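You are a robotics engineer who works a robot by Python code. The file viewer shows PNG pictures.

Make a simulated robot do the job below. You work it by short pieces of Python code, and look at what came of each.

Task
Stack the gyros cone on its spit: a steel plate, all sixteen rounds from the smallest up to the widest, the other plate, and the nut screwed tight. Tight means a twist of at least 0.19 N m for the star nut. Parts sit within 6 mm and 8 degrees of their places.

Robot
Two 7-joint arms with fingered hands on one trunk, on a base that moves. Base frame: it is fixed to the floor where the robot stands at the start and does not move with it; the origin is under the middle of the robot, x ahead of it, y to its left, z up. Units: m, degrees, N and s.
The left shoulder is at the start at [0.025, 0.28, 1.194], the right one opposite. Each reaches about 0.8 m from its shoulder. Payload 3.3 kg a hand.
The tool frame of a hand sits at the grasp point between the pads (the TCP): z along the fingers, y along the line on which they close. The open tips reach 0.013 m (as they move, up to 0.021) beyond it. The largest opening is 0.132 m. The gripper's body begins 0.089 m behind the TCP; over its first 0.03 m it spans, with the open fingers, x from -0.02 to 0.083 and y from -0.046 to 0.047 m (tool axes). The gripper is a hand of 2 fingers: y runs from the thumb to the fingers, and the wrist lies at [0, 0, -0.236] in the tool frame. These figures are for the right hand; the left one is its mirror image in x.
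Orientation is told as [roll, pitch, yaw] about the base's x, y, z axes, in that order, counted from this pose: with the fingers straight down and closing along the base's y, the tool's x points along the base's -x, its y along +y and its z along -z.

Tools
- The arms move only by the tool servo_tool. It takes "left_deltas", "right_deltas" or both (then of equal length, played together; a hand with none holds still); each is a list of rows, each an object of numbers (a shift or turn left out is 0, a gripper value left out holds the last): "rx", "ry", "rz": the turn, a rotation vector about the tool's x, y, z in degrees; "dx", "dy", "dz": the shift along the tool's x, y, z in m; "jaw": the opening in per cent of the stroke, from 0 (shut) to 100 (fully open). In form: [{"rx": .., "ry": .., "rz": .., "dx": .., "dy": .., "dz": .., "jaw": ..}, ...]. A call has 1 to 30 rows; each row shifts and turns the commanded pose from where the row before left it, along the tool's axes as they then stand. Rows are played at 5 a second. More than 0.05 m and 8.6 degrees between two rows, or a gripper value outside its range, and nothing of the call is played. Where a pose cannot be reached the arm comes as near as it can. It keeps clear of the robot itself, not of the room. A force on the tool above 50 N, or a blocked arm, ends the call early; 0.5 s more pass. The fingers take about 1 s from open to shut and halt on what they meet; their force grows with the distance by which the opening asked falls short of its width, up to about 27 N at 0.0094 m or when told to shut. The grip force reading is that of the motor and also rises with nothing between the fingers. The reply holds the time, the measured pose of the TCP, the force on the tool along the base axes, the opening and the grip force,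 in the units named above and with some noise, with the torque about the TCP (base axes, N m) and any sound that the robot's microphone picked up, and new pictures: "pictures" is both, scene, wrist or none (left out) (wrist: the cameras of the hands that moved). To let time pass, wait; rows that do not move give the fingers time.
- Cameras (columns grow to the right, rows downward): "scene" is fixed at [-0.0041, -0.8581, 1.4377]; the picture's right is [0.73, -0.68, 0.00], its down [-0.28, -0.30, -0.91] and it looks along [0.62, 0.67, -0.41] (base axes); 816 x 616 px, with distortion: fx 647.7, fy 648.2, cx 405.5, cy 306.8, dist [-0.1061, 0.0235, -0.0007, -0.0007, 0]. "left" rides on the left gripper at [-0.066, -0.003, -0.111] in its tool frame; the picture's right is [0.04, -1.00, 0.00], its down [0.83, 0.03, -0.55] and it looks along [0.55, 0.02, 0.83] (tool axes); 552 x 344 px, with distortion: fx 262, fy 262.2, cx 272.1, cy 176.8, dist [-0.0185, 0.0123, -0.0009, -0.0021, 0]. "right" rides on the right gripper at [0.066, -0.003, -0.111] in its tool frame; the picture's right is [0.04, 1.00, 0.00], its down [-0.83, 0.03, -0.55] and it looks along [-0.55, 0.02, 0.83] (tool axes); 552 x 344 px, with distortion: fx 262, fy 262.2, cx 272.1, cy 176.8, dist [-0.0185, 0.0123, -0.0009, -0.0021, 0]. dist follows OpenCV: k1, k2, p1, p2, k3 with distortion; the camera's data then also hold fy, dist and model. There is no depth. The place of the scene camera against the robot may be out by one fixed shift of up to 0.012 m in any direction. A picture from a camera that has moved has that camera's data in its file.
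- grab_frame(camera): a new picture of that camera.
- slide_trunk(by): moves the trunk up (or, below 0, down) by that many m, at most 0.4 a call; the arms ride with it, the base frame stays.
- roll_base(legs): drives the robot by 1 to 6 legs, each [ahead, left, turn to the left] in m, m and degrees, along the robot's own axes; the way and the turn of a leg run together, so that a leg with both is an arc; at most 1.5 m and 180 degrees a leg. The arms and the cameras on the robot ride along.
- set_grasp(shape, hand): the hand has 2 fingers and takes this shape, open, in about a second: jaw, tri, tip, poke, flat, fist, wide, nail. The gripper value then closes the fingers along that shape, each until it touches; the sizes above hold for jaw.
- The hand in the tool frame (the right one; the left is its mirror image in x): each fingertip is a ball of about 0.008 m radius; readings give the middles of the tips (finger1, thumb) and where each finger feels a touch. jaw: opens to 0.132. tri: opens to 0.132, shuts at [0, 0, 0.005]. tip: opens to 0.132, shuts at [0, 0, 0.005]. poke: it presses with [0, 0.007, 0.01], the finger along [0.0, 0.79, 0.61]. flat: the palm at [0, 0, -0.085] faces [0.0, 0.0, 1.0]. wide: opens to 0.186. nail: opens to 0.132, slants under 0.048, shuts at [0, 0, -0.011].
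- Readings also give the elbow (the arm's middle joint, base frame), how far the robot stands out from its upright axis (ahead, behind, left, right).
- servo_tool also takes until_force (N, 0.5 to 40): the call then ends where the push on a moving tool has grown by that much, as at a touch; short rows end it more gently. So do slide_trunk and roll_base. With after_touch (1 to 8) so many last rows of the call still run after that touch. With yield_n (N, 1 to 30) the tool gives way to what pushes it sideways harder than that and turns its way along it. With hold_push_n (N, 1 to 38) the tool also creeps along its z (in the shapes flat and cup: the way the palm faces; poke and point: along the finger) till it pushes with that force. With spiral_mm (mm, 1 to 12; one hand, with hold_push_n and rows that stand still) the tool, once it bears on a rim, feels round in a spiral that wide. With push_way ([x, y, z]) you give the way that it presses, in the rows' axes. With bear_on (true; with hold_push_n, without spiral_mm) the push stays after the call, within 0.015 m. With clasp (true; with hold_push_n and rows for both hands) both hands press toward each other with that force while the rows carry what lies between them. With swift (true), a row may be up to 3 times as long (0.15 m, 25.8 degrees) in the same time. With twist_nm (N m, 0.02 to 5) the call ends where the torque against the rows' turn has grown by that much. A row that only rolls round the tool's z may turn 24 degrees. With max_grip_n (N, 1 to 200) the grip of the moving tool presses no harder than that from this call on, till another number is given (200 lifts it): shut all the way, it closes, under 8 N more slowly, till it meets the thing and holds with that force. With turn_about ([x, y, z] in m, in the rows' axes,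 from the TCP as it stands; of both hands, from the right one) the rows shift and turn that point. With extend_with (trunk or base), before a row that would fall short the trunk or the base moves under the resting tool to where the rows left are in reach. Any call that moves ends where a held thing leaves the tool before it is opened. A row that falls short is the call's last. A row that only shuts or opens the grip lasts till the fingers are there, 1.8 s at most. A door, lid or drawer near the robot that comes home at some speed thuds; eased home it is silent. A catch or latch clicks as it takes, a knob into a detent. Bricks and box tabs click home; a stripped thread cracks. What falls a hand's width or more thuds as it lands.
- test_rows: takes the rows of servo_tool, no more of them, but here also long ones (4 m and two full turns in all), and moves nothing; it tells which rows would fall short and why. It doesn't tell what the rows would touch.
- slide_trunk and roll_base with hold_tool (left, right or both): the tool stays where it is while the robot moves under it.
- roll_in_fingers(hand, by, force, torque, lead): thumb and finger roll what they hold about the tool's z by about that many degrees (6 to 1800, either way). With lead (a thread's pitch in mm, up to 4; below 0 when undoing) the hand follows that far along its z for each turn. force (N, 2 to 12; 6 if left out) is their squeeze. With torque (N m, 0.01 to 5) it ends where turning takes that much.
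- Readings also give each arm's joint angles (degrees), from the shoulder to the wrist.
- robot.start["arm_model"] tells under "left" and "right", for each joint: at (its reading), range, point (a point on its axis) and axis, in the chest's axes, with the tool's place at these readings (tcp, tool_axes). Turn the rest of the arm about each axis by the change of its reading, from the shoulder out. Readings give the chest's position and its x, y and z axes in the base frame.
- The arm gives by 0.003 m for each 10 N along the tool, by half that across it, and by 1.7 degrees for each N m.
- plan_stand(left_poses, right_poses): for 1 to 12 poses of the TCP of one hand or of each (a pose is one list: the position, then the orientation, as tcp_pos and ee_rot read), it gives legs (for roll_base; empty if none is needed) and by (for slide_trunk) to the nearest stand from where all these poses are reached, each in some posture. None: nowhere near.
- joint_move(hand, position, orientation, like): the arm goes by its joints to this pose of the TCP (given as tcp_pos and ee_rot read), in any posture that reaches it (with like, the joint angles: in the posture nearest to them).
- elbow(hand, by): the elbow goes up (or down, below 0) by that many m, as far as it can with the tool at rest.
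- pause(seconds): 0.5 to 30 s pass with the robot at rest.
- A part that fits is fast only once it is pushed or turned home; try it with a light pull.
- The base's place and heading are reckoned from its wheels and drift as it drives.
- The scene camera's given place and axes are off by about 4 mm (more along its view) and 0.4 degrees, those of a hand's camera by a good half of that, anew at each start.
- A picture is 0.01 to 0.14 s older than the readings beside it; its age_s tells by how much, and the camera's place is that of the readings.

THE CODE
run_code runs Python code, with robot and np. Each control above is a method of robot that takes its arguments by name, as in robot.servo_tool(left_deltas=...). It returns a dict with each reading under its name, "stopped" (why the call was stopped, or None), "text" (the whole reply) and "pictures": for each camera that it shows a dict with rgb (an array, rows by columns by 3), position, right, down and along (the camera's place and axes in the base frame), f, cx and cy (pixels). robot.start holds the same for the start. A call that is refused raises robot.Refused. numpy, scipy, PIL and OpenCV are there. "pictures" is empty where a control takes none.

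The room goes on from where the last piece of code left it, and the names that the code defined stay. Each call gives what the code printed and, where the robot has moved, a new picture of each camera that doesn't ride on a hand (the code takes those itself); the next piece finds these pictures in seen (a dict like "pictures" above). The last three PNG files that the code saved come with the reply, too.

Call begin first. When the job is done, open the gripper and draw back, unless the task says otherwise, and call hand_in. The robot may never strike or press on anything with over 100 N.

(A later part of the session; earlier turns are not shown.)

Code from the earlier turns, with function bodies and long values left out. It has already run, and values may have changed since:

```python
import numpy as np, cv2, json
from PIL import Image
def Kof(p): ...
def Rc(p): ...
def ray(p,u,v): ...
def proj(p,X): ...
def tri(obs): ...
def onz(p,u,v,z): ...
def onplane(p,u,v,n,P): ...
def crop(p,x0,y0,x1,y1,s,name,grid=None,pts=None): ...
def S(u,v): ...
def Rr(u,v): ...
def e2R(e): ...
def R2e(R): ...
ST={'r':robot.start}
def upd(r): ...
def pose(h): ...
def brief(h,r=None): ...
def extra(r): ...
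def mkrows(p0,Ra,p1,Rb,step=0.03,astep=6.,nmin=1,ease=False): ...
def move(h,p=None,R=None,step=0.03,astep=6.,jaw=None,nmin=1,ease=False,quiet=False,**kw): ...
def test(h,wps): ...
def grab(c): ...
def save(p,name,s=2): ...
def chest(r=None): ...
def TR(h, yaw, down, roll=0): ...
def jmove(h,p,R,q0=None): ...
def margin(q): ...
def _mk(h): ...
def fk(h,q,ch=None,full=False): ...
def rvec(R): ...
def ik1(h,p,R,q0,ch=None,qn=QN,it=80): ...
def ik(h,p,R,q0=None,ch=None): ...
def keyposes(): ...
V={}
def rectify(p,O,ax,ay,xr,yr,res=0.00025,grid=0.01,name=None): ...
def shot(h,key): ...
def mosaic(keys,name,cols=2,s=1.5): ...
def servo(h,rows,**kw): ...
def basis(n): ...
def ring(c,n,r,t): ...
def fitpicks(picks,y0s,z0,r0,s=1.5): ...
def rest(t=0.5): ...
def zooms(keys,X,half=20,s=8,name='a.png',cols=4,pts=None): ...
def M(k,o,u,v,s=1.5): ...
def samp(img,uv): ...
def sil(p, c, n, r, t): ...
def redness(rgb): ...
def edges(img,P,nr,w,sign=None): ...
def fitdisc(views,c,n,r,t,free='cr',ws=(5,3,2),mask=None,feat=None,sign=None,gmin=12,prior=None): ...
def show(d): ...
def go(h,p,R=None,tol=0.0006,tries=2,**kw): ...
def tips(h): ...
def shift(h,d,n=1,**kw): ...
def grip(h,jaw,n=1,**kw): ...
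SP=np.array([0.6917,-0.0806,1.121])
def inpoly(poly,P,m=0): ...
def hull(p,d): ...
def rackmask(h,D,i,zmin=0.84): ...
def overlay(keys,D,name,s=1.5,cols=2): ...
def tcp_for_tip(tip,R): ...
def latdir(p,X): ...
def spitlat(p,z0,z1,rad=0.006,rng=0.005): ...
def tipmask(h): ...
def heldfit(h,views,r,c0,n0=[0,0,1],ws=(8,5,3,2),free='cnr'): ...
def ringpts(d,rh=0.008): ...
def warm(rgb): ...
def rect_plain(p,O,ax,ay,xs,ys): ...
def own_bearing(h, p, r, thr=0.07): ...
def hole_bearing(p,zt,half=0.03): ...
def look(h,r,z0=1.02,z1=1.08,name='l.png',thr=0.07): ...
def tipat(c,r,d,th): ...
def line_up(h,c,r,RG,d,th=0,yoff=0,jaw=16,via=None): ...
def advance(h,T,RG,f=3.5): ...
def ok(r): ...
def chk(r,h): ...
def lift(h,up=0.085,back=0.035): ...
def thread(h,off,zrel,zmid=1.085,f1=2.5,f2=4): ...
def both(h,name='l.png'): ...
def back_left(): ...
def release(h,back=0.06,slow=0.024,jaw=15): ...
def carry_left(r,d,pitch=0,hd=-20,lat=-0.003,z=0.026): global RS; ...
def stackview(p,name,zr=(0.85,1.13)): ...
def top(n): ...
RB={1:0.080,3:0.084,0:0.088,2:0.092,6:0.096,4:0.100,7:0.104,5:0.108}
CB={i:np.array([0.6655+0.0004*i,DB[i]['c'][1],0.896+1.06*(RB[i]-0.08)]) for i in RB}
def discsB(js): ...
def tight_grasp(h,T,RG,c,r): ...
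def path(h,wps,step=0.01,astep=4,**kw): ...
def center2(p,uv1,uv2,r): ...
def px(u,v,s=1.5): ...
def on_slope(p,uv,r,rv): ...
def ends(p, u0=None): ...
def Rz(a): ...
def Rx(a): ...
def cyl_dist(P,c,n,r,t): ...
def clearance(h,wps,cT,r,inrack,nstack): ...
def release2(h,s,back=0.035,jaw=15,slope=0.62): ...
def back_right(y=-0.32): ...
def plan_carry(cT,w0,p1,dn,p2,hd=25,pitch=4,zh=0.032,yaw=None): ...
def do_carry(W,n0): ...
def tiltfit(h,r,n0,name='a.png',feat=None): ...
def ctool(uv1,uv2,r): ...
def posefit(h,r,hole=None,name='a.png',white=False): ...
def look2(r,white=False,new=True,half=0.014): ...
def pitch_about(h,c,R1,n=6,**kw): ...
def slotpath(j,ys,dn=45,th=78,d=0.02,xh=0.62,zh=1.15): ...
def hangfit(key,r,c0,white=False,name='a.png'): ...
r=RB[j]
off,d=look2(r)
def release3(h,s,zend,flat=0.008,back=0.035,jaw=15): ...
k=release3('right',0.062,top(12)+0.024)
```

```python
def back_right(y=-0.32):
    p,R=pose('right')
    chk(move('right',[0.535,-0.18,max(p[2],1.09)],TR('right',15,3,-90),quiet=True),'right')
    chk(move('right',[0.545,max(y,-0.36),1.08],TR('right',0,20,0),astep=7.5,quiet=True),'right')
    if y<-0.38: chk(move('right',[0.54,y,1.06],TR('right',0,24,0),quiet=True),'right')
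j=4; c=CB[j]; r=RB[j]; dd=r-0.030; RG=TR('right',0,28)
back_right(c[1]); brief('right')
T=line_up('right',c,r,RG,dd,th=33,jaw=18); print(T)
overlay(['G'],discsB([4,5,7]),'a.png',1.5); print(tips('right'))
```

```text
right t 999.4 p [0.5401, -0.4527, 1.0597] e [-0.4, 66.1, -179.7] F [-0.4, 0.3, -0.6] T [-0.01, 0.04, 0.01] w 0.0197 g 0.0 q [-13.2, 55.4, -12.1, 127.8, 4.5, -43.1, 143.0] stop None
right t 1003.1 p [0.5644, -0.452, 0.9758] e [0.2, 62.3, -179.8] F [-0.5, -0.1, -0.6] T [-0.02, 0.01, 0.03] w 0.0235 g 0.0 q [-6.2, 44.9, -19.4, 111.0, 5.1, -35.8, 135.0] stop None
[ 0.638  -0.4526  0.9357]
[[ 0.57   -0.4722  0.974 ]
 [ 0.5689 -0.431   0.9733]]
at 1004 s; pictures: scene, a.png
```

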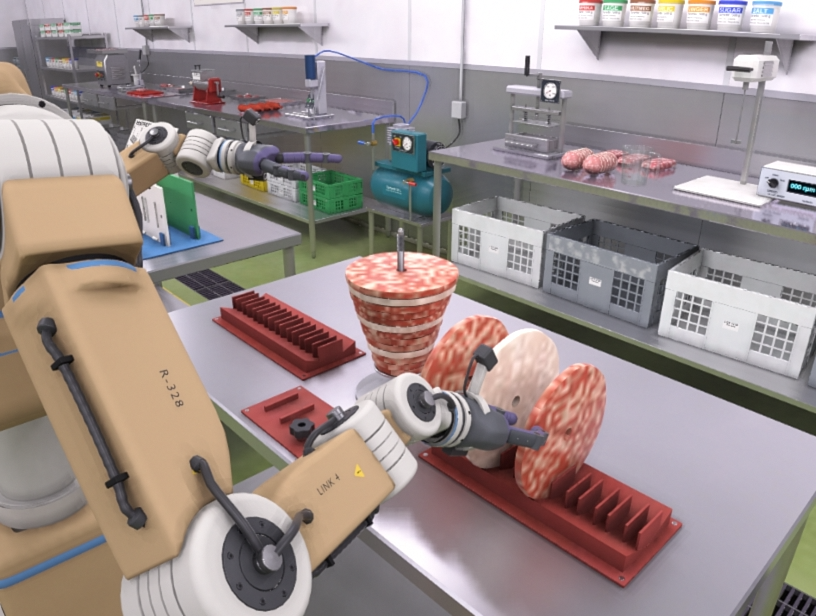

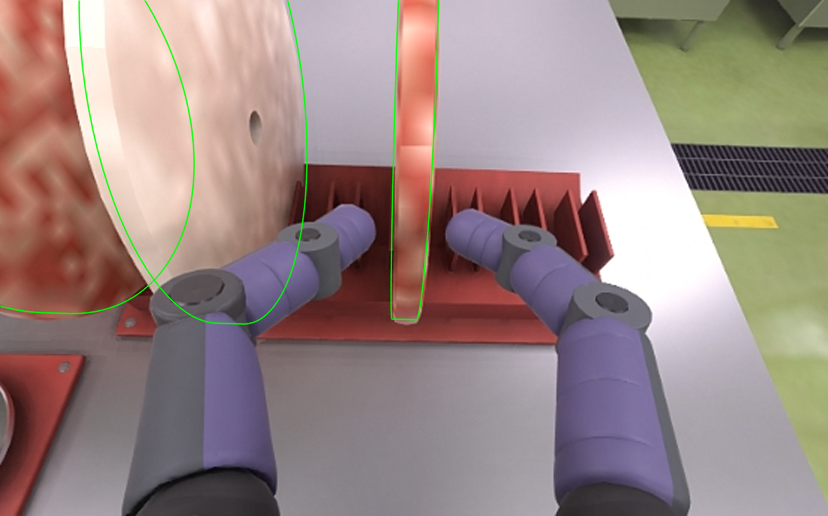

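```python
rr=advance('right',T,RG,f=3.5)
grip('right',0,4,max_grip_n=27); Pg,Rg=pose('right'); print(tips('right'))
cT=Rg.T@(c-Pg); cT[1]=0; print('cT',cT)
w0=[(Pg+[0,0,0.06],Rg)]
W=plan_carry(cT,w0,[0.60,-0.50,1.10],28,[0.585,-0.30,1.19],hd=25,pitch=3,zh=0.034)
clearance('right',W,cT,r,[5,7],13); test('right',W)
```

```text
right t 1009.6 p [0.6389, -0.453, 0.935] e [-0.6, 61.7, 179.6] F [-0.5, -1.0, -0.5] T [-0.01, -0.01, -0.02] w 0.0235 g 0.0 q [10.0, 35.7, -24.5, 87.7, 0.1, -27.5, 132.6] stop None
   None left to go [-0.0009  0.0004  0.0007]
right t 1011.0 p [0.6392, -0.4527, 0.9351] e [-0.6, 62.0, 179.6] F [1.5, -0.7, 0.5] T [0.02, -0.01, 0.01] w 0.0108 g 26.7 q [10.1, 35.7, -24.5, 87.6, 0.1, -27.5, 132.6] stop None
   | left_mean force: [-0.03, -0.1, 0.06]
   | right_mean force: [0.7, 0.15, 0.12]
   | right_touch: [[0.0003, 0.0069, 0.0034], [0.0006, -0.0077, 0.0036]]
   | right joints allow a turn about the tool's z of: [100.0, -360.0]
[[ 0.6434 -0.4637  0.934 ]
 [ 0.6407 -0.4408  0.9336]]
cT [-0.0027  0.      0.033 ]
[ 0.639 -0.453  0.995] [ 12.  42. -24.  98.  -6. -36. 141.] 0.0 0.0 round: B5 0.076 arm: B5 0.038 tors 0.024
[ 0.6 -0.5  1.1] [ 13.  68. -20. 116. -24. -39. 174.] 0.0 0.0 round: B5 0.092 arm: B5 0.088 tors 0.024
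[ 0.596 -0.45   1.134] [ 24.  63. -26. 125. -32. -54. 157.] 0.0 0.0 round: B5 0.092 arm: B5 0.160 tors 0.022
[ 0.592 -0.4    1.168] [ 23.  54. -26. 132. -20. -65. 118.] 0.0 0.0 round: B5 0.085 arm: B5 0.164 tors 0.017
[ 0.589 -0.35   1.19 ] [  9.  25. -19. 134.  17. -59.  35.] 0.0 0.0 round: B5 0.094 arm: B5 0.174 tors 0.009
[ 0.585 -0.3    1.19 ] [  4.  23. -23. 130.  16. -38.  13.] 0.0 0.0 round: B5 0.125 arm: B5 0.166 tors 0.000
[ 0.641 -0.137  1.17 ] [ 20.  10. -38. 104.  11. -25.  15.] 0.0 0.0 round: spit 0.046 arm: stack 0.091 tors 0.000
[ 0.661 -0.092  1.155] [ 24.   2. -40.  92.  13. -20.  11.] 0.0 0.0 round: spit 0.037 arm: stack 0.057 tors 0.000
every row is in reach
right fingertips at the last pose, as now bent (base frame): [[0.665, -0.089, 1.165], [0.665, -0.089, 1.142]]
at 1011 s; pictures: scene
```

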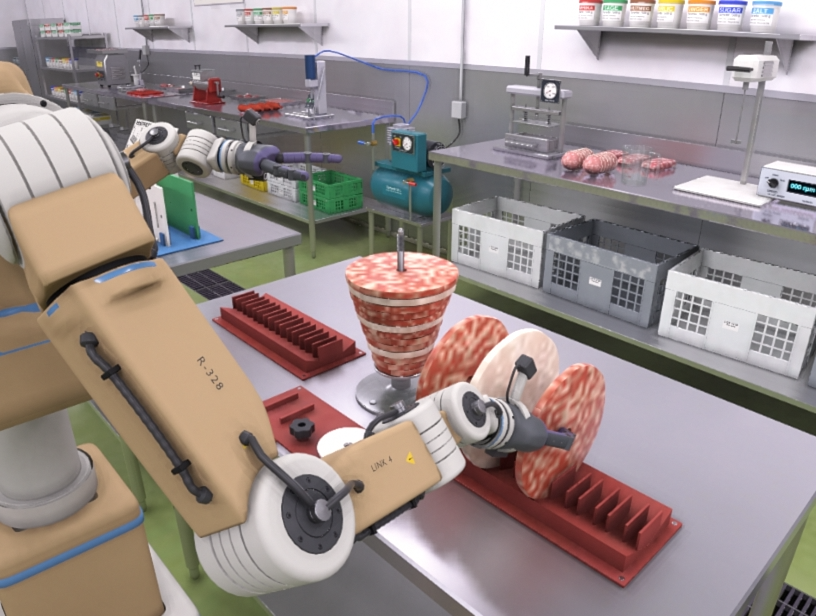

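```python
W=plan_carry(cT,w0,[0.60,-0.50,1.08],28,[0.585,-0.30,1.18],hd=25,pitch=3,zh=0.034)
rr=shift('right',[0,0,0.03],6,until_force=12); brief('right'); chk(rr,'right')
do_carry(W,2)
off,d=look2(r)
```

```text
right t 1012.7 p [0.6387, -0.4533, 0.965] e [0.3, 61.8, -180.0] F [0.1, -0.2, -4.8] T [0.01, 0.08, 0.05] w 0.0107 g 27.0 q [9.9, 37.9, -22.1, 93.9, -3.3, -32.8, 134.7] stop None
right t 1015.3 p [0.6004, -0.4998, 1.0802] e [-0.9, 61.9, 179.2] F [-1.0, -0.2, -4.0] T [0.02, 0.06, 0.02] w 0.0107 g 27.0 q [4.8, 56.9, -5.8, 114.8, -28.1, -39.5, 163.5] stop None
right t 1019.9 p [0.5836, -0.2984, 1.1783] e [89.9, -0.3, -79.7] F [0.1, 0.8, -3.9] T [0.02, 0.13, 0.02] w 0.0104 g 27.0 q [12.5, 37.1, -43.6, 129.3, 36.1, -37.1, 16.4] stop None
right t 1025.2 p [0.6613, -0.0925, 1.1545] e [92.8, 0.2, -65.3] F [-0.2, -0.7, -4.3] T [-0.01, 0.15, 0.03] w 0.0104 g 26.8 q [31.5, 9.8, -55.0, 92.8, 24.5, -23.0, 22.1] stop None
   | right_touch: [[0.0006, 0.0072, 0.0039], [0.0002, -0.0072, 0.0027]]
   | right joints allow a turn about the tool's z of: [100.0, -260.0]
fit off mm [ 0.9 -5.6] z 1.1517 tilt [7.3 1.4] lever 0.0277 dz 1.2
top hole lat -1.0 sc 0.64 top-hole off [ 1.9 -5.3]
at 1026 s; pictures: scene, b.png, a.png
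```

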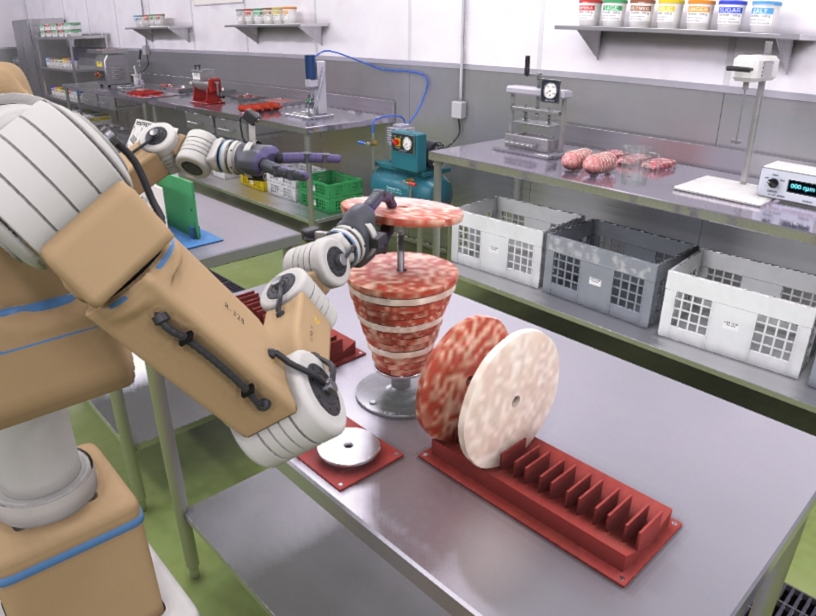

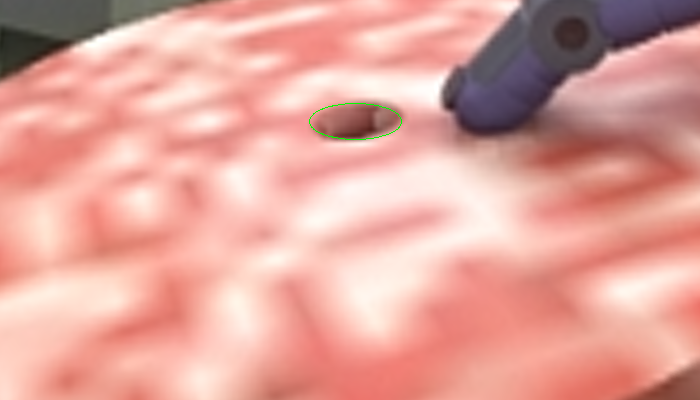

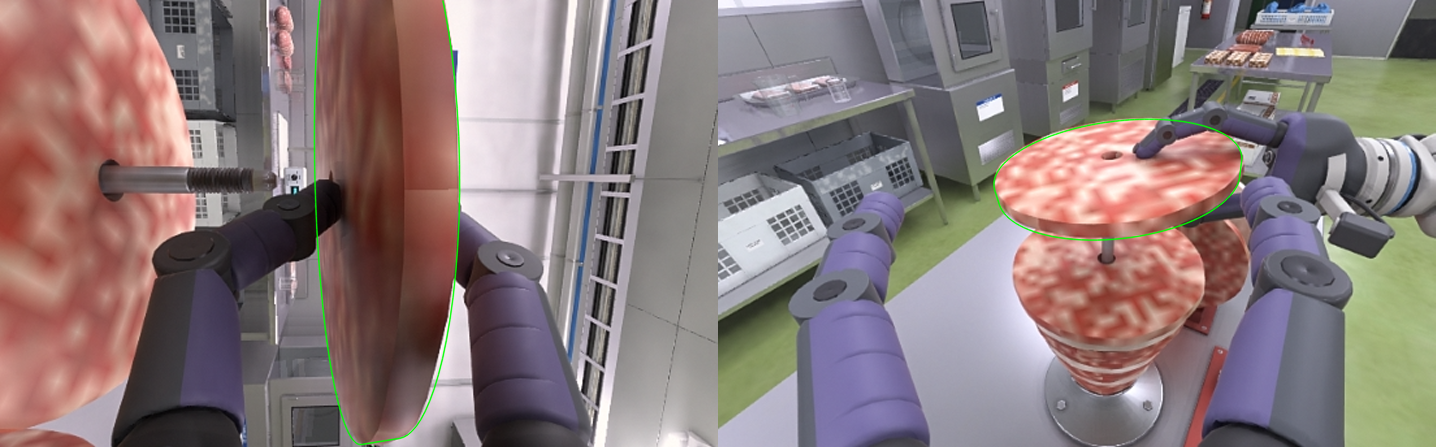

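```python
def zaxis(p,u,v):
    l=latdir(p,SP); return onplane(p,u,v,np.cross(l,[0,0,1]),SP)
print('stack top',zaxis(V['H1'],110/1.3,180/1.3),top(13),'tip',zaxis(V['H1'],277/1.3,181/1.3))
shift('right',-off*0.9-np.array([0,0,0.007]),4); brief('right')
off,d=look2(r)
Image.fromarray(cv2.resize(V['H1']['rgb'][90:200,170:330],None,fx=6,fy=6,interpolation=cv2.INTER_CUBIC)).save('b.png')
```

```text
stack top [ 0.6917 -0.0809  1.047 ] 1.0451 tip [ 0.6917 -0.0805  1.1211]
right t 1027.0 p [0.6584, -0.0864, 1.1471] e [92.7, 0.2, -65.3] F [-0.4, -0.2, -5.1] T [-0.05, 0.14, -0.01] w 0.0104 g 27.3 q [30.8, 8.9, -55.6, 91.5, 25.3, -21.8, 21.5] stop None
fit off mm [-1.3 -0.8] z 1.1440 tilt [7.3 1.5] lever 0.0282 dz 0.8
top hole lat -0.6 sc 0.63 top-hole off [ 0.  -0.6]
at 1028 s; pictures: scene, a.png, b.png
```

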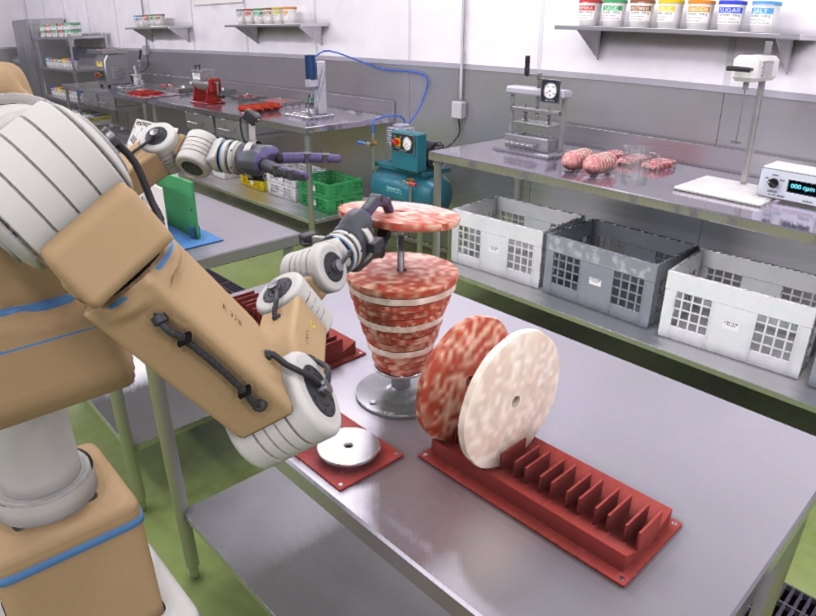

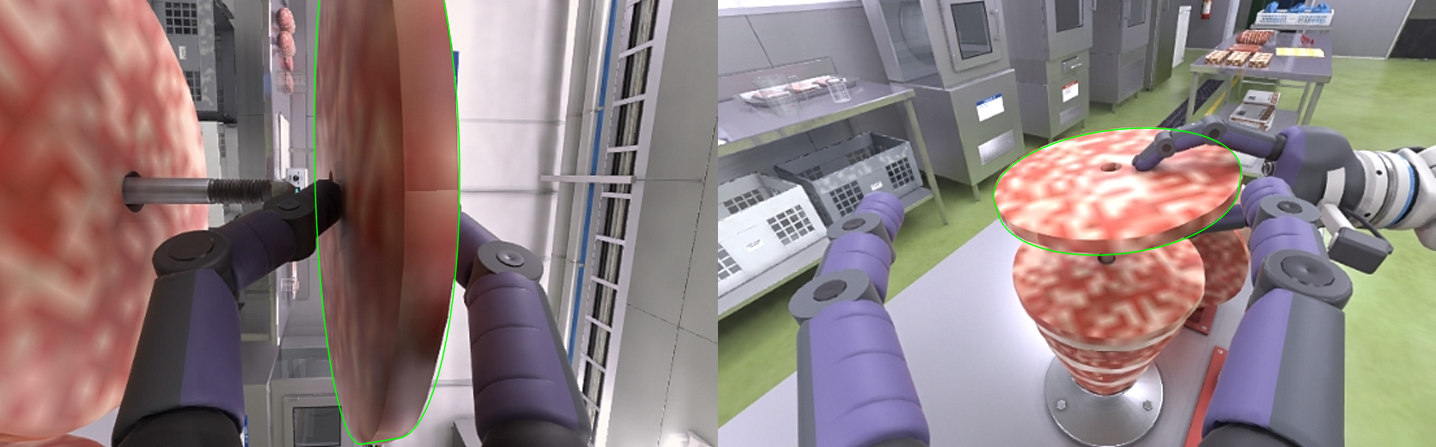

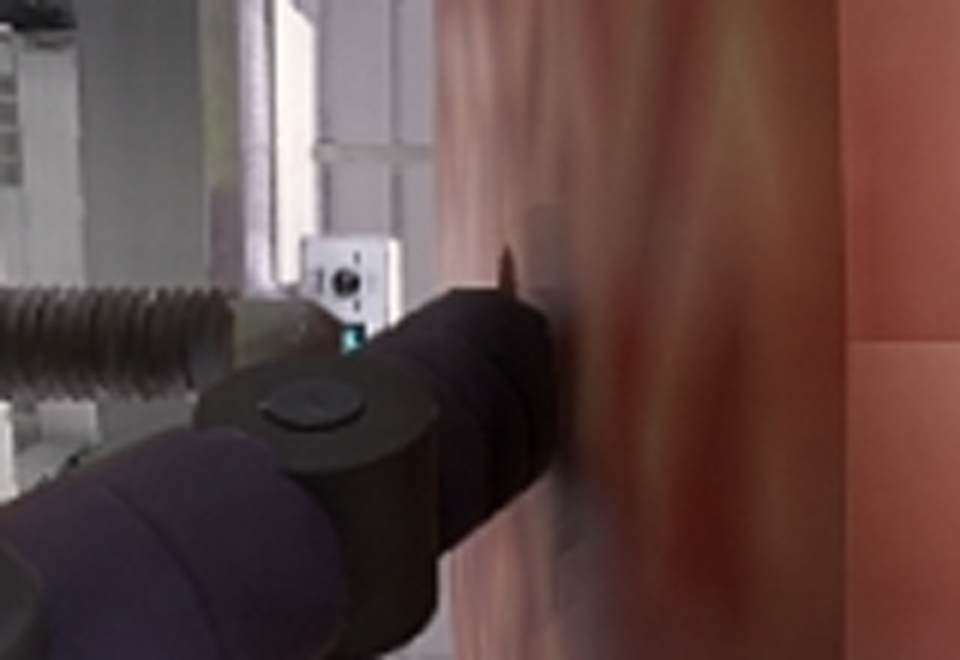

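```python
zt=1.046
k=thread('right',np.array([-0.0002,0.001,0]),zt+0.070,f1=3)
if k:
    p,R=pose('right'); cc=np.r_[SP[:2],p[2]-0.004]
    rr=pitch_about('right',cc,TR('right',25,5,-90),until_force=4)
    if ok(rr):
        rr=move('right',np.r_[pose('right')[0][:2],zt+0.056],step=0.003,until_force=3)
print(pose('right')[0][2]-zt); both('right')
```

```text
STOPPED stopped in row 7 (right hand): the force on the tool changed by as much as was asked; the commanded pose now lies on the row's line, as far along as the tool got
right t 1030.7 p [0.6601, -0.088, 1.1173] e [92.7, 0.2, -65.3] F [1.0, 0.5, -4.8] T [-0.02, 0.15, -0.07] w 0.0103 g 27.0 q [29.0, 8.4, -56.0, 86.9, 25.9, -16.3, 22.2] stop stopped in row 7 (right hand): the force on the tool changed by as much as was asked; the commanded pose now lies on the row's line, as far along as the tool got
   | right_touch: [[-0.0005, 0.0073, 0.0043], [0.0001, -0.0066, 0.0041]]
   | right joints allow a turn about the tool's z of: [110.0, -250.0]
   | stopped in row 7 (right hand): the force on the tool changed by as much as was asked; the commanded pose now lies on the row's line, as far along as the tool got
0.07129999999999992
at 1031 s; pictures: scene, l.png
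```

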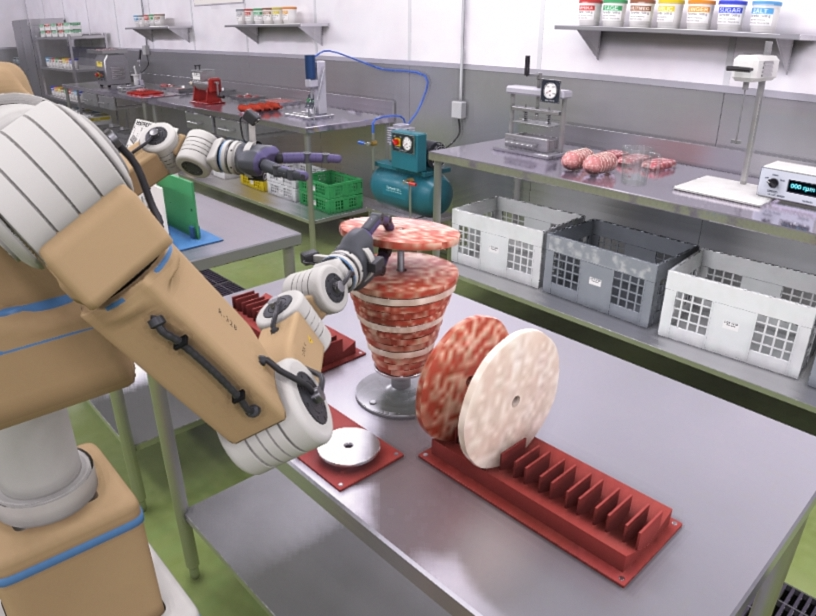

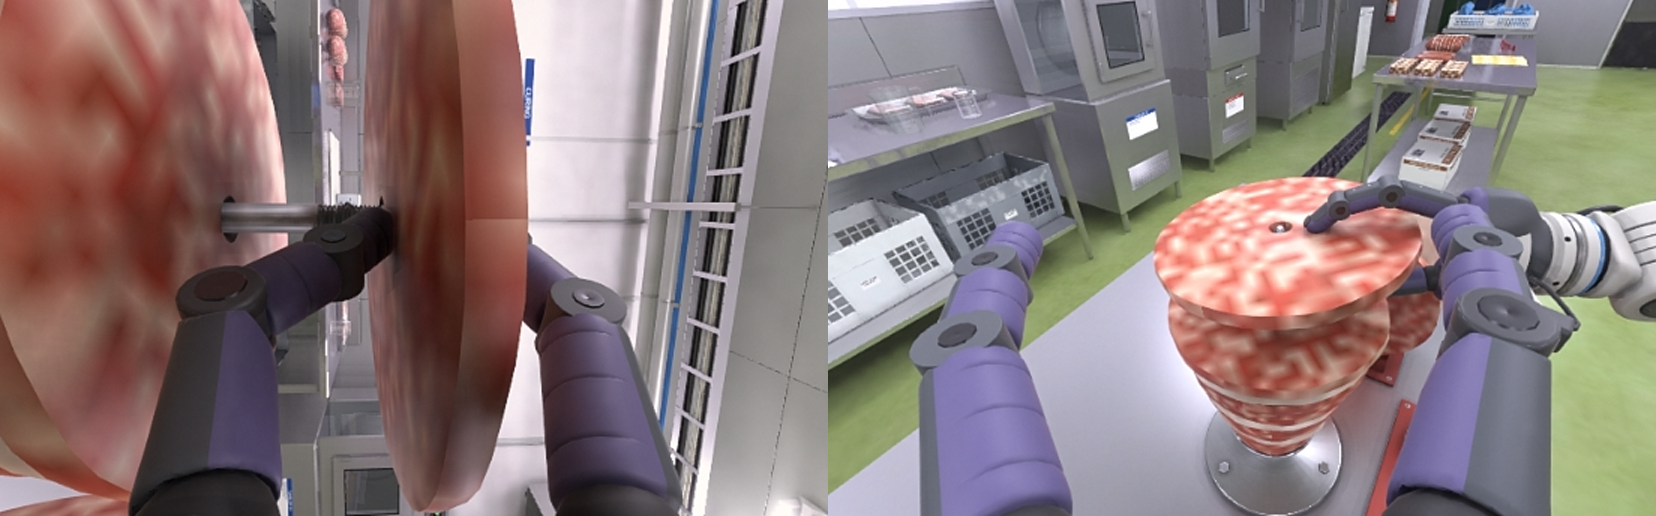

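```python
hdv=np.array([np.cos(np.radians(25)),np.sin(np.radians(25)),0])
shift('right',hdv*0.0013,1); rest(); brief('right')
p,R=pose('right'); cc=np.r_[SP[:2],p[2]-0.004]
rr=pitch_about('right',cc,TR('right',25,5,-90),until_force=4)
if ok(rr):
    rr=move('right',np.r_[pose('right')[0][:2],zt+0.056],step=0.003,until_force=4)
print(pose('right')[0][2]-zt); both('right')
```

```text
right t 1032.2 p [0.66, -0.0892, 1.1184] e [92.7, 0.2, -65.3] F [0.0, 0.3, -3.9] T [-0.01, 0.1, -0.01] w 0.0103 g 26.9 q [29.0, 8.4, -56.0, 86.9, 25.8, -16.3, 22.2] stop None
right t 1033.9 p [0.6608, -0.089, 1.1225] e [85.2, 0.0, -64.8] F [0.8, -0.2, -4.6] T [-0.04, 0.08, -0.02] w 0.0103 g 26.6 q [31.4, 9.6, -54.1, 92.6, 20.0, -29.7, 23.3] stop None
right t 1035.6 p [0.6599, -0.0889, 1.1005] e [85.2, 0.0, -64.8] F [1.4, 0.7, -4.9] T [-0.08, 0.14, -0.03] w 0.0103 g 27.1 q [30.0, 9.1, -54.7, 89.3, 20.8, -25.8, 23.3] stop None
   | right_touch: [[-0.0001, 0.0072, 0.0035], [-0.0001, -0.0069, 0.0036]]
   | right joints allow a turn about the tool's z of: [90.0, -270.0]
0.05449999999999999
at 1036 s; pictures: scene, l.png
```

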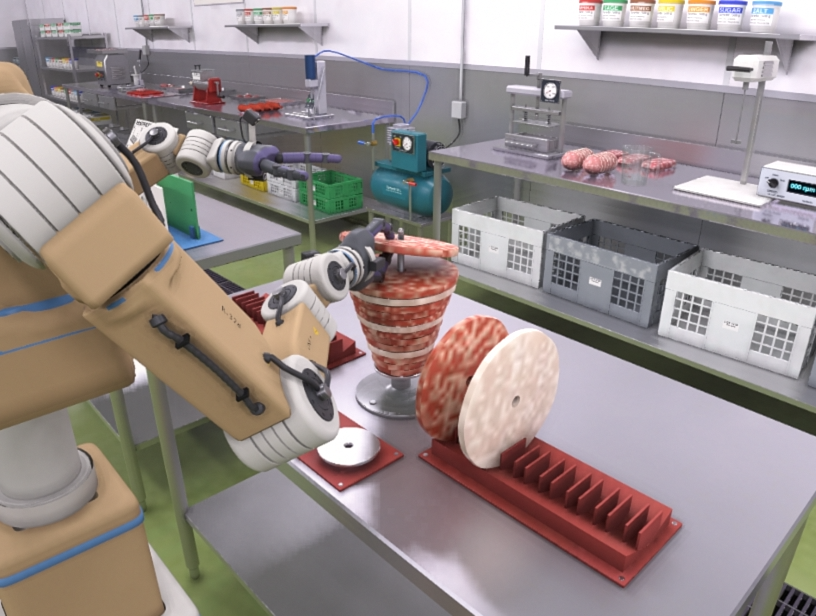

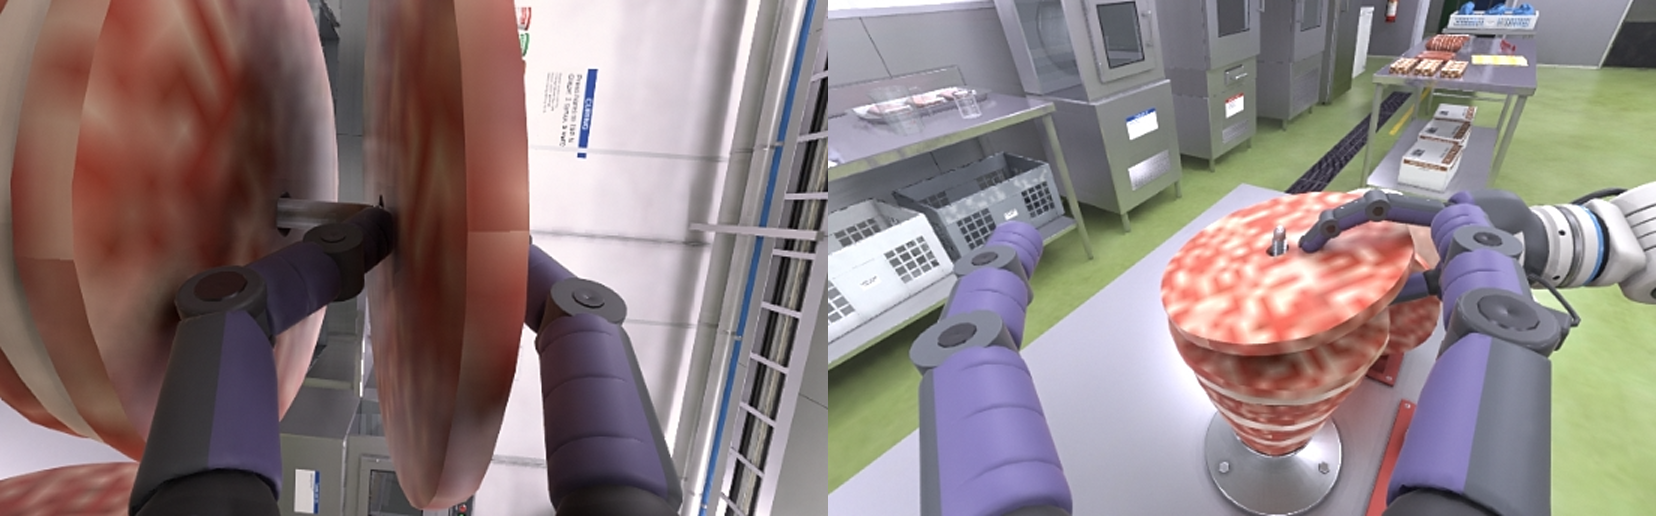

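```python
shift('right',[0,0,0.003],1)
k=release3('right',0.068,zt+0.024,flat=0.014); both('right')
```

```text
rel [None, [0.0001, -0.0119, 0.0065]] [-0.1, -1.2, -2.4]
right t 1046.0 p [0.5836, -0.1247, 1.0715] e [85.4, 0.1, -64.8] F [0.5, -0.1, -0.6] T [0.04, 0.01, -0.01] w 0.0178 g 0.0 q [17.7, 18.5, -58.5, 104.4, 29.3, -23.8, 17.4] stop None
   | right joints allow a turn about the tool's z of: [180.0, -230.0]
   | right joints allow a turn about the tool's z of: [180.0, -200.0]
at 1048 s; pictures: scene, l.png
```

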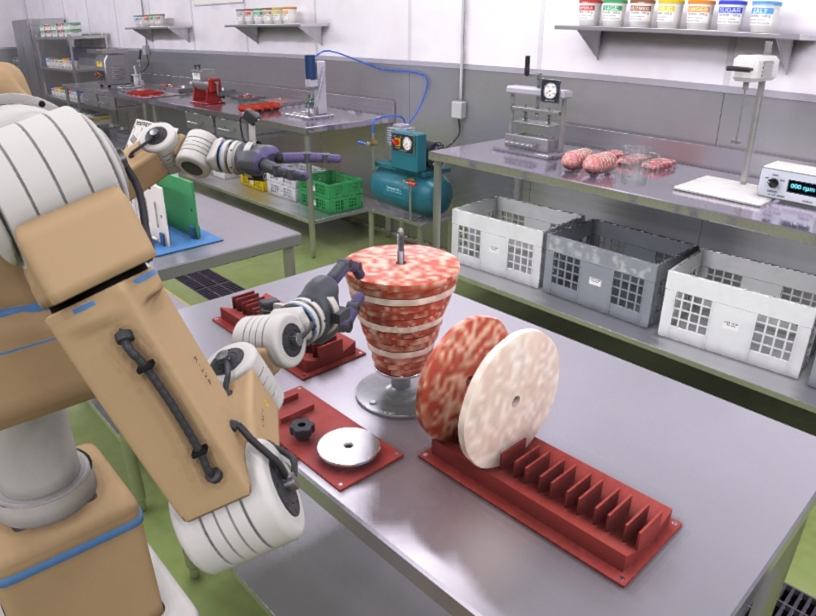

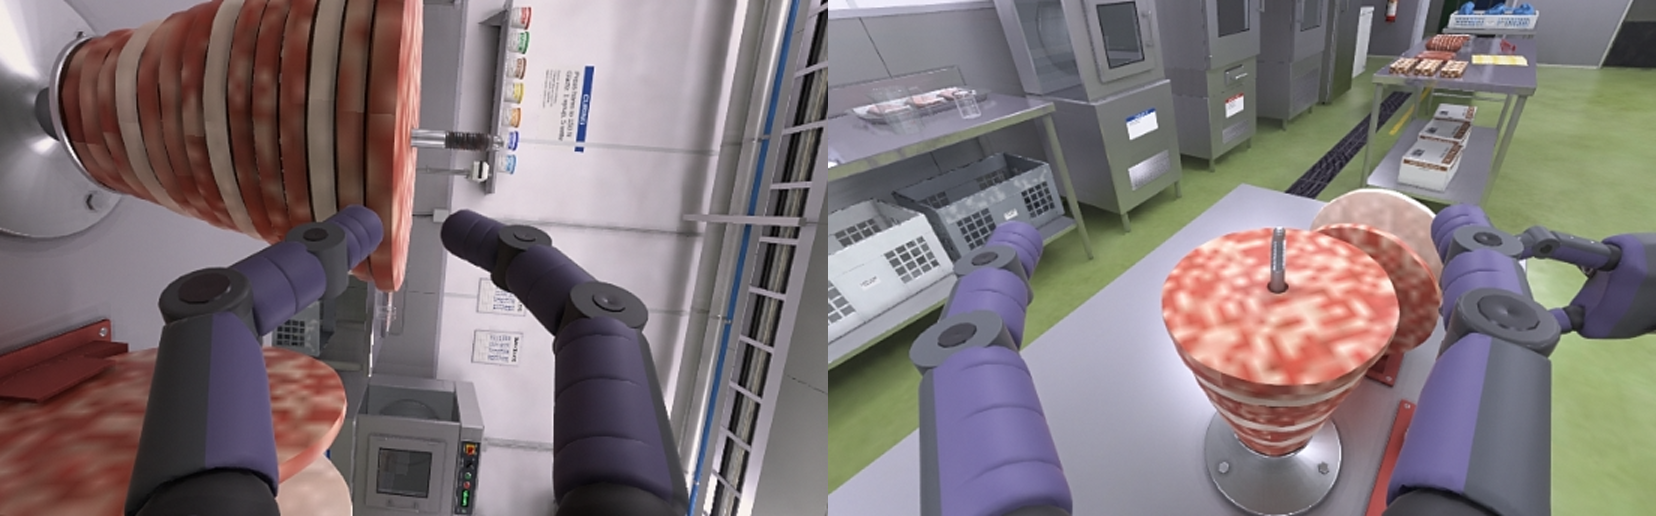

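```python
print('stack top',zaxis(V['H2'],(1278-828)/1.5,288/1.5),zaxis(V['H2'],(1279-828)/1.5,228/1.5),zaxis(V['H1'],413/1.5,139/1.5),top(14))
j=7; c=CB[j]; r=RB[j]; dd=r-0.029; RG=TR('right',0,28)
p,R=pose('right')
chk(move('right',[0.525,-0.19,1.09],TR('right',15,3,-90),quiet=True),'right')
chk(move('right',[0.535,-0.275,1.06],TR('right',0,20,0),astep=7.5,quiet=True),'right'); brief('right')
T=line_up('right',c,r,RG,dd,th=33,jaw=18); print(T)
overlay(['G'],discsB([5,7]),'a.png',1.5); print(tips('right'))
```

```text
stack top [ 0.69   -0.0814  1.0617] [ 0.6907 -0.0811  1.1219] [ 0.6922 -0.0834  1.0622] 1.0588
right t 1052.6 p [0.5354, -0.2744, 1.0593] e [0.1, 70.1, -179.8] F [0.2, 0.8, 0.8] T [-0.02, 0.02, 0.02] w 0.0201 g 0.0 q [-3.1, 8.4, -40.1, 127.0, 53.3, -42.8, 68.6] stop None
right t 1056.1 p [0.56, -0.2681, 0.9807] e [0.2, 62.0, 179.9] F [0.7, -0.4, 0.5] T [-0.01, -0.01, 0.02] w 0.0237 g 0.0 q [1.0, 9.8, -38.8, 110.9, 43.5, -44.7, 84.9] stop None
[ 0.6387 -0.2688  0.9393]
[[ 0.5648 -0.2883  0.9788]
 [ 0.5648 -0.2479  0.9782]]
at 1057 s; pictures: scene, a.png
```

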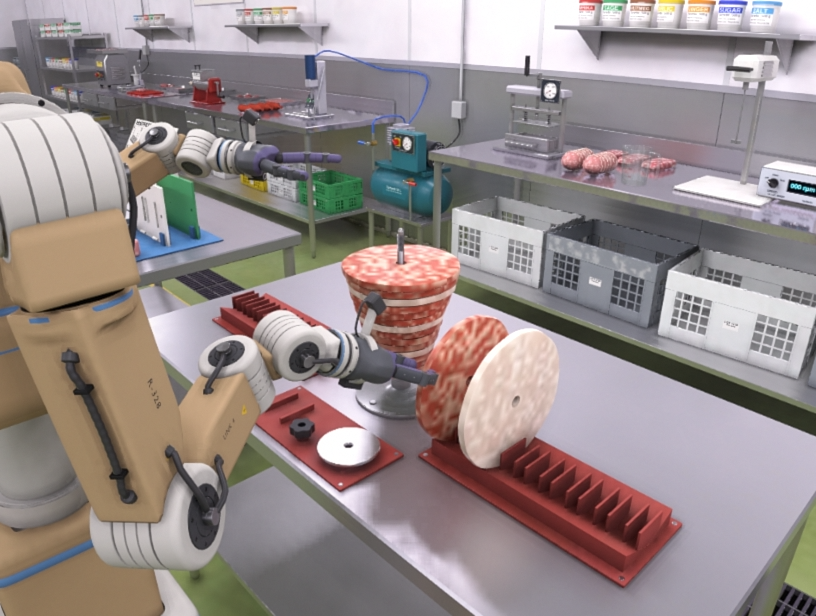

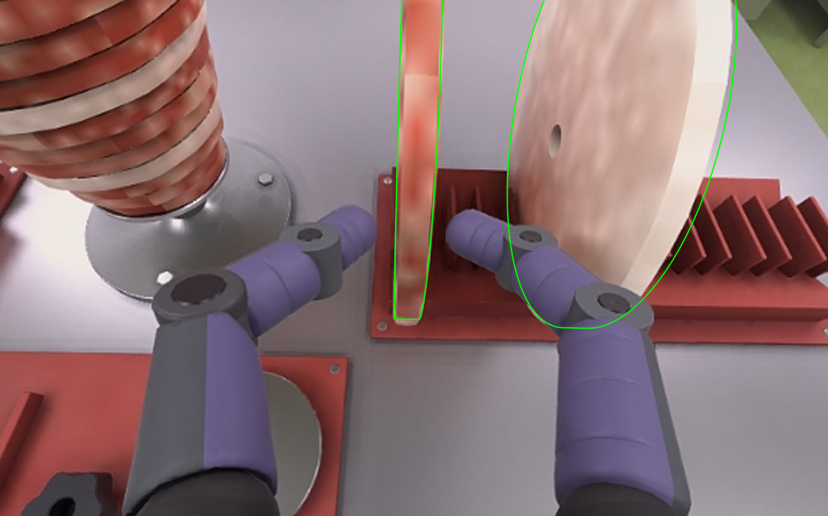

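```python
rr=advance('right',T,RG,f=3.5)
grip('right',0,4,max_grip_n=27); Pg,Rg=pose('right'); print(tips('right'))
cT=Rg.T@(c-Pg); cT[1]=0; print('cT',cT)
w0=[(Pg+[0,0,0.06],Rg)]
W=plan_carry(cT,w0,[0.61,-0.275,1.13],22,[0.60,-0.28,1.19],hd=25,pitch=3,zh=0.036)
clearance('right',W,cT,r,[5],14); test('right',W)
```

```text
right t 1063.0 p [0.6396, -0.268, 0.9397] e [-0.2, 62.2, 180.0] F [1.7, 0.1, 0.2] T [0.02, -0.02, 0.02] w 0.0237 g 0.1 q [11.7, 6.1, -32.0, 86.9, 25.8, -36.3, 99.8] stop None
   None left to go [-0.0009 -0.0008 -0.0004]
right t 1064.7 p [0.6401, -0.268, 0.9396] e [-0.2, 62.2, 180.0] F [1.8, 0.5, 0.3] T [0.03, 0.02, 0.0] w 0.0102 g 26.7 q [11.8, 6.1, -32.0, 86.9, 25.8, -36.2, 99.8] stop None
   | left_mean force: [-0.15, 0.04, 0.3]
   | right_mean force: [0.78, 0.08, 0.05]
   | right_touch: [[0.0, 0.0079, 0.0039], [-0.0005, -0.0064, 0.0035]]
   | right joints allow a turn about the tool's z of: [60.0, -360.0]
[[ 0.644  -0.2802  0.9384]
 [ 0.6432 -0.2568  0.9373]]
cT [-0.0036  0.      0.0323]
[ 0.64  -0.268  1.   ] [ 14.   6. -30.  97.  28. -47.  93.] 0.0 0.0 round: stack 0.077 arm: B5 0.041 tors 0.023
[ 0.61  -0.275  1.13 ] [ 15.  -7. -26. 120.  54. -59.  51.] 0.0 0.0 round: B5 0.073 arm: B5 0.083 tors 0.024
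[ 0.607 -0.276  1.152] [ 16. -12. -25. 122.  60. -58.  16.] 0.0 0.0 round: B5 0.034 arm: stack 0.151 tors 0.023
[ 0.605 -0.278  1.175] [ 15.  -7. -27. 125.  56. -57.   1.] 0.0 0.0 round: B5 0.034 arm: stack 0.164 tors 0.017
[ 0.602 -0.279  1.19 ] [ 14.  10. -32. 128.  41. -53.   7.] 0.0 0.0 round: B5 0.068 arm: stack 0.175 tors 0.009
[ 0.6  -0.28  1.19] [ 13.  28. -36. 126.  28. -39.  13.] 0.0 0.0 round: spit 0.114 arm: B5 0.161 tors 0.000
[ 0.641 -0.136  1.17 ] [ 27.  17. -50. 104.  20. -26.  23.] 0.0 0.0 round: spit 0.046 arm: stack 0.077 tors 0.000
[ 0.661 -0.091  1.157] [ 30.   8. -52.  92.  22. -22.  21.] 0.0 0.0 round: spit 0.038 arm: stack 0.044 tors 0.000
every row is in reach
right fingertips at the last pose, as now bent (base frame): [[0.663, -0.09, 1.169], [0.664, -0.089, 1.146]]
at 1065 s; pictures: scene
```

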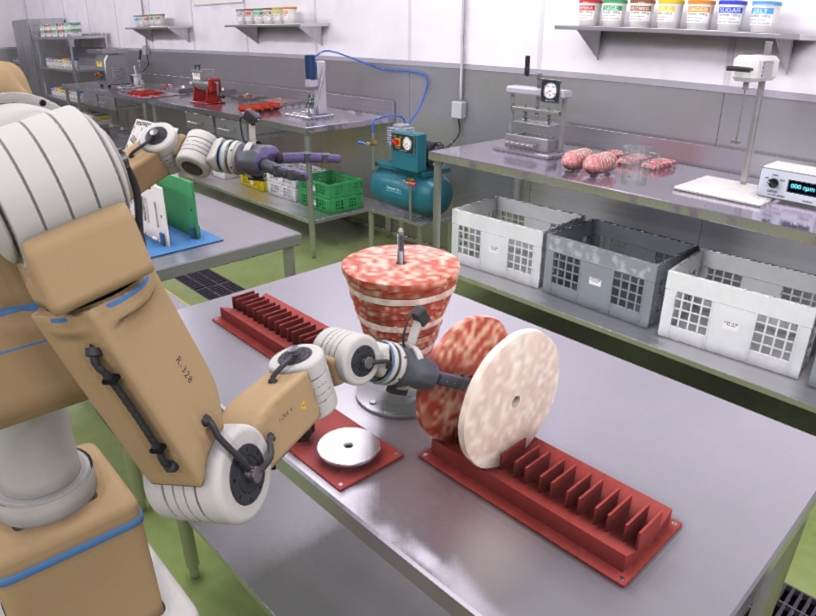

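```python
W=plan_carry(cT,w0,[0.61,-0.275,1.145],24,[0.60,-0.28,1.20],hd=25,pitch=3,zh=0.036)
W[-2][0][2]=1.175; W[-1][0][:2]+=[-0.001,0.004]
rr=shift('right',[0,0,0.03],6,until_force=12); brief('right'); chk(rr,'right')
do_carry(W,2)
off,d=look2(r)
```

```text
right t 1066.3 p [0.64, -0.2678, 0.9679] e [-0.3, 61.9, 179.9] F [0.4, -0.3, -5.6] T [0.03, 0.07, 0.02] w 0.0102 g 26.6 q [12.8, 7.4, -33.1, 93.2, 28.0, -42.9, 97.9] stop None
right t 1069.5 p [0.6094, -0.276, 1.1452] e [-0.8, 66.2, 179.4] F [0.4, 0.4, -5.5] T [0.02, 0.08, 0.02] w 0.0102 g 27.1 q [27.9, 3.2, -42.0, 120.7, 85.6, -67.4, 41.4] stop None
SHORT
right t 1071.2 p [0.6087, -0.275, 1.1582] e [32.5, 62.3, -145.0] F [0.4, 0.5, -5.4] T [0.0, 0.09, 0.0] w 0.0102 g 26.9 q [25.7, -8.0, -32.7, 121.7, 85.7, -62.6, 11.0] stop None
   | right_touch: [[-0.0002, 0.0066, 0.0038], [-0.0004, -0.0063, 0.0035]]
   | right hand out of reach, approached as far as the arm can: row 4 (row 4: the arm would meet the robot's body; short by 0.004 m and 4.0 degrees)
   | right joints allow a turn about the tool's z of: [0.0, -180.0]
Traceback (most recent call last):
  File "code146", line 4, in <module>
    do_carry(W,2)
    ~~~~~~~~^^^^^
  File "code96", line 4, in do_carry
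    chk(path('right',W[n0:n0+4],step=0.02,astep=5),'right'); brief('right'); shot('right','G3')
    ~~~^^^^^^^^^^^^^^^^^^^^^^^^^^^^^^^^^^^^^^^^^^^^^^^^^^^^
  File "code51", line 4, in chk
    if not ok(r): brief(h); extra(r); raise RuntimeError('move ended early')
                                      ^^^^^^^^^^^^^^^^^^^^^^^^^^^^^^^^^^^^^^
RuntimeError: move ended early
at 1071 s; pictures: scene
```

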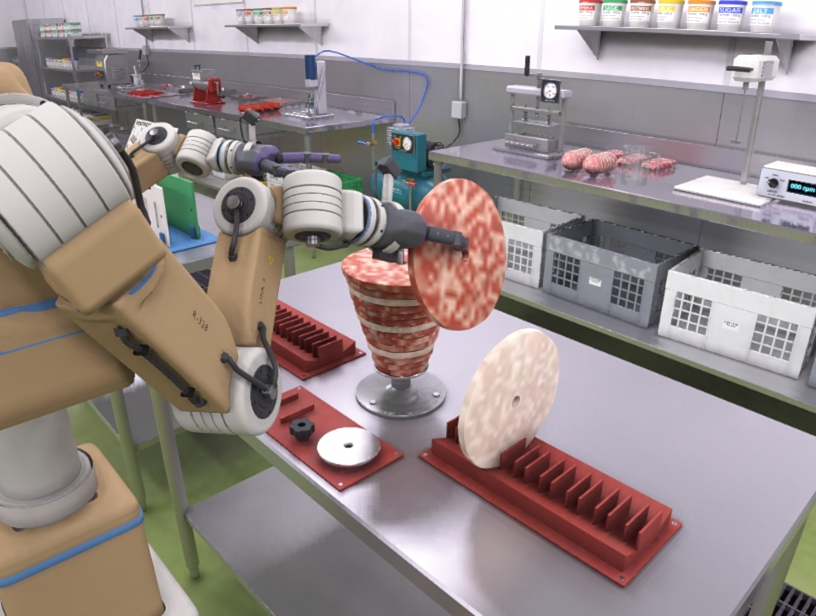

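```python
print(ST['r']['right_elbow'])
rr=upd(robot.elbow(hand='right',by=0.03)); brief('right'); print(rr['right_elbow'])
clearance('right',W[2:],cT,r,[5],14); test('right',W[2:])
```

```text
[0.2471, -0.3063, 1.0884]
right t 1072.0 p [0.6083, -0.2784, 1.1563] e [33.1, 62.2, -144.6] F [0.9, 0.0, -4.9] T [0.01, 0.12, 0.01] w 0.0102 g 26.9 q [25.2, -8.4, -32.0, 122.0, 85.1, -62.4, 10.3] stop stopped (left hand): the arm was blocked; the commanded pose is now the measured one
[0.2446, -0.301, 1.0891]
[ 0.607 -0.276  1.166] [ 24. -12. -28. 122.  81. -61.   0.] 0.0 0.0 round: B5 0.040 arm: stack 0.166 tors 0.022
[ 0.605 -0.278  1.186] [ 22.  -6. -33. 126.  75. -60. -12.] 0.0 0.0 round: B5 0.044 arm: stack 0.173 tors 0.017
[ 0.602 -0.279  1.2  ] [ 21.  15. -42. 129.  56. -57.   3.] 0.0 0.0 round: B5 0.079 arm: stack 0.183 tors 0.009
[ 0.6  -0.28  1.2 ] [ 22.  35. -49. 127.  40. -42.  16.] 0.0 0.0 round: spit 0.120 arm: B5 0.169 tors 0.000
[ 0.641 -0.136  1.175] [ 36.  23. -63. 104.  29. -29.  30.] 0.0 0.0 round: spit 0.051 arm: stack 0.081 tors 0.000
[ 0.66  -0.087  1.157] [ 38.  13. -65.  91.  30. -25.  29.] 0.0 0.0 round: spit 0.039 arm: stack 0.044 tors 0.000
right hand would fall short: row 1, 2 (row 1: the arm would meet the robot's body; short by 0.01 m and 8.0 degrees; another posture of the arm reaches the last pose; with extend_with the robot looks for a place from which the rows are in reach)
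right fingertips at the last pose, as now bent (base frame): [[0.663, -0.084, 1.171], [0.664, -0.084, 1.148]]
at 1072 s; hardest press of base, trunk or arm so far: 66 N; pictures: scene
```

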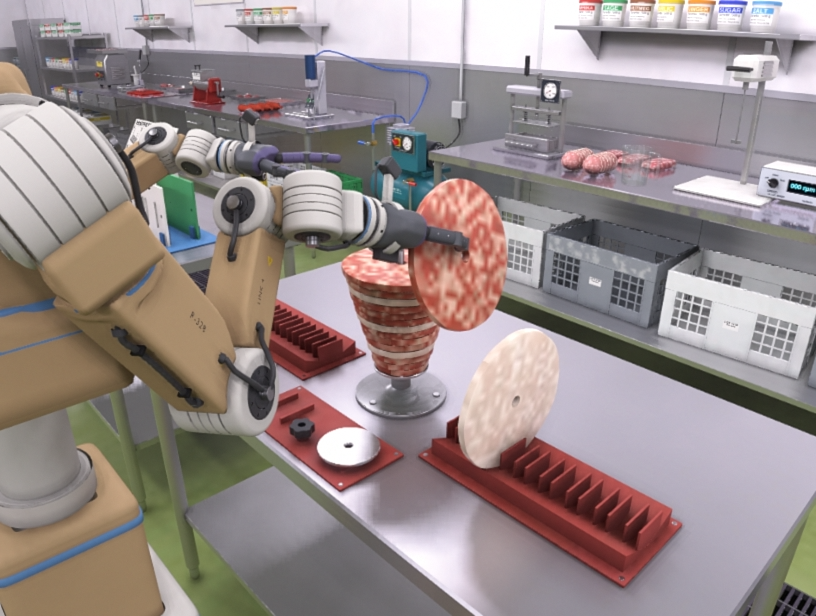

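```python
p,R=pose('right'); q0=np.array(ST['r']['right_joint angles'])
print(robot.start['arm_model']['right'])
for name,wp in (('back',[(W[1][0],W[1][1])]),('out',[(p+[0,-0.04,0.005],R)]),('out+back',[(W[1][0]+[0,-0.05,0.02],W[1][1])])):
    print(name); test('right',wp); q,e1,e2=ik1('right',*wp[0],q0,it=30,qn=q0); print(q.round(1), fk('right',q,None,True)[2][3].round(3))
```

```text
{'at': [153.03, 14.52, -121.19, 89.82, -83.72, 58.24, 61.33], 'range': [[-66.0, 170.0], [-23.0, 147.0], [-147.0, 147.0], [2.0, 144.0], [-84.0, 84.0], [-115.0, 115.0], [-172.0, 172.0]], 'point': [[0.0167, -0.2132, 0.0011], [0.0167, -0.2793, 0.0011], [0.0548, -0.3011, 0.0766], [0.1596, -0.3286, 0.2515], [0.2829, -0.172, 0.2681], [0.3369, -0.2009, 0.2325], [0.3386, -0.2009, 0.1775]], 'axis': [[0.0, -1.0, 0.0008], [0.8925, -0.0004, -0.4511], [0.4367, -0.25, 0.8642], [-0.7049, 0.5018, 0.5013], [0.4349, -0.2526, 0.8643], [0.4799, 0.8772, 0.015], [0.0312, 0.0, -0.9995]], 'slides': [False, False, False, False, False, False, False], 'tcp': [0.3442, -0.2009, -0.0038], 'tool_axes': [[-0.9995, 0.0003, -0.0312], [0.0003, 1.0, 0.0], [0.0312, 0.0, -0.9995]]}
back
every row is in reach
right fingertips at the last pose, as now bent (base frame): [[0.614, -0.286, 1.145], [0.614, -0.263, 1.145]]
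[ 24.2  -3.4 -34.3 120.2  78.5 -65.   37.8] [ 0.244 -0.324  1.081]
out
every row is in reach
right fingertips at the last pose, as now bent (base frame): [[0.613, -0.329, 1.165], [0.611, -0.307, 1.159]]
[ 24.8  -0.7 -27.8 124.6  79.4 -69.9  16.6] [ 0.248 -0.341  1.082]
out+back
right hand would fall short: row 1 (row 1: the arm would meet the robot's body; short by 0.047 m and 16.0 degrees; another posture of the arm reaches the last pose; with extend_with the robot looks for a place from which the rows are in reach)
right fingertips at the last pose, as now bent (base frame): [[0.614, -0.336, 1.165], [0.614, -0.313, 1.165]]
[ 26.  -10.2 -17.2 124.5  81.  -71.   16.7] [ 0.253 -0.298  1.092]
at 1072 s; hardest press of base, trunk or arm so far: 66 N; pictures: scene
```

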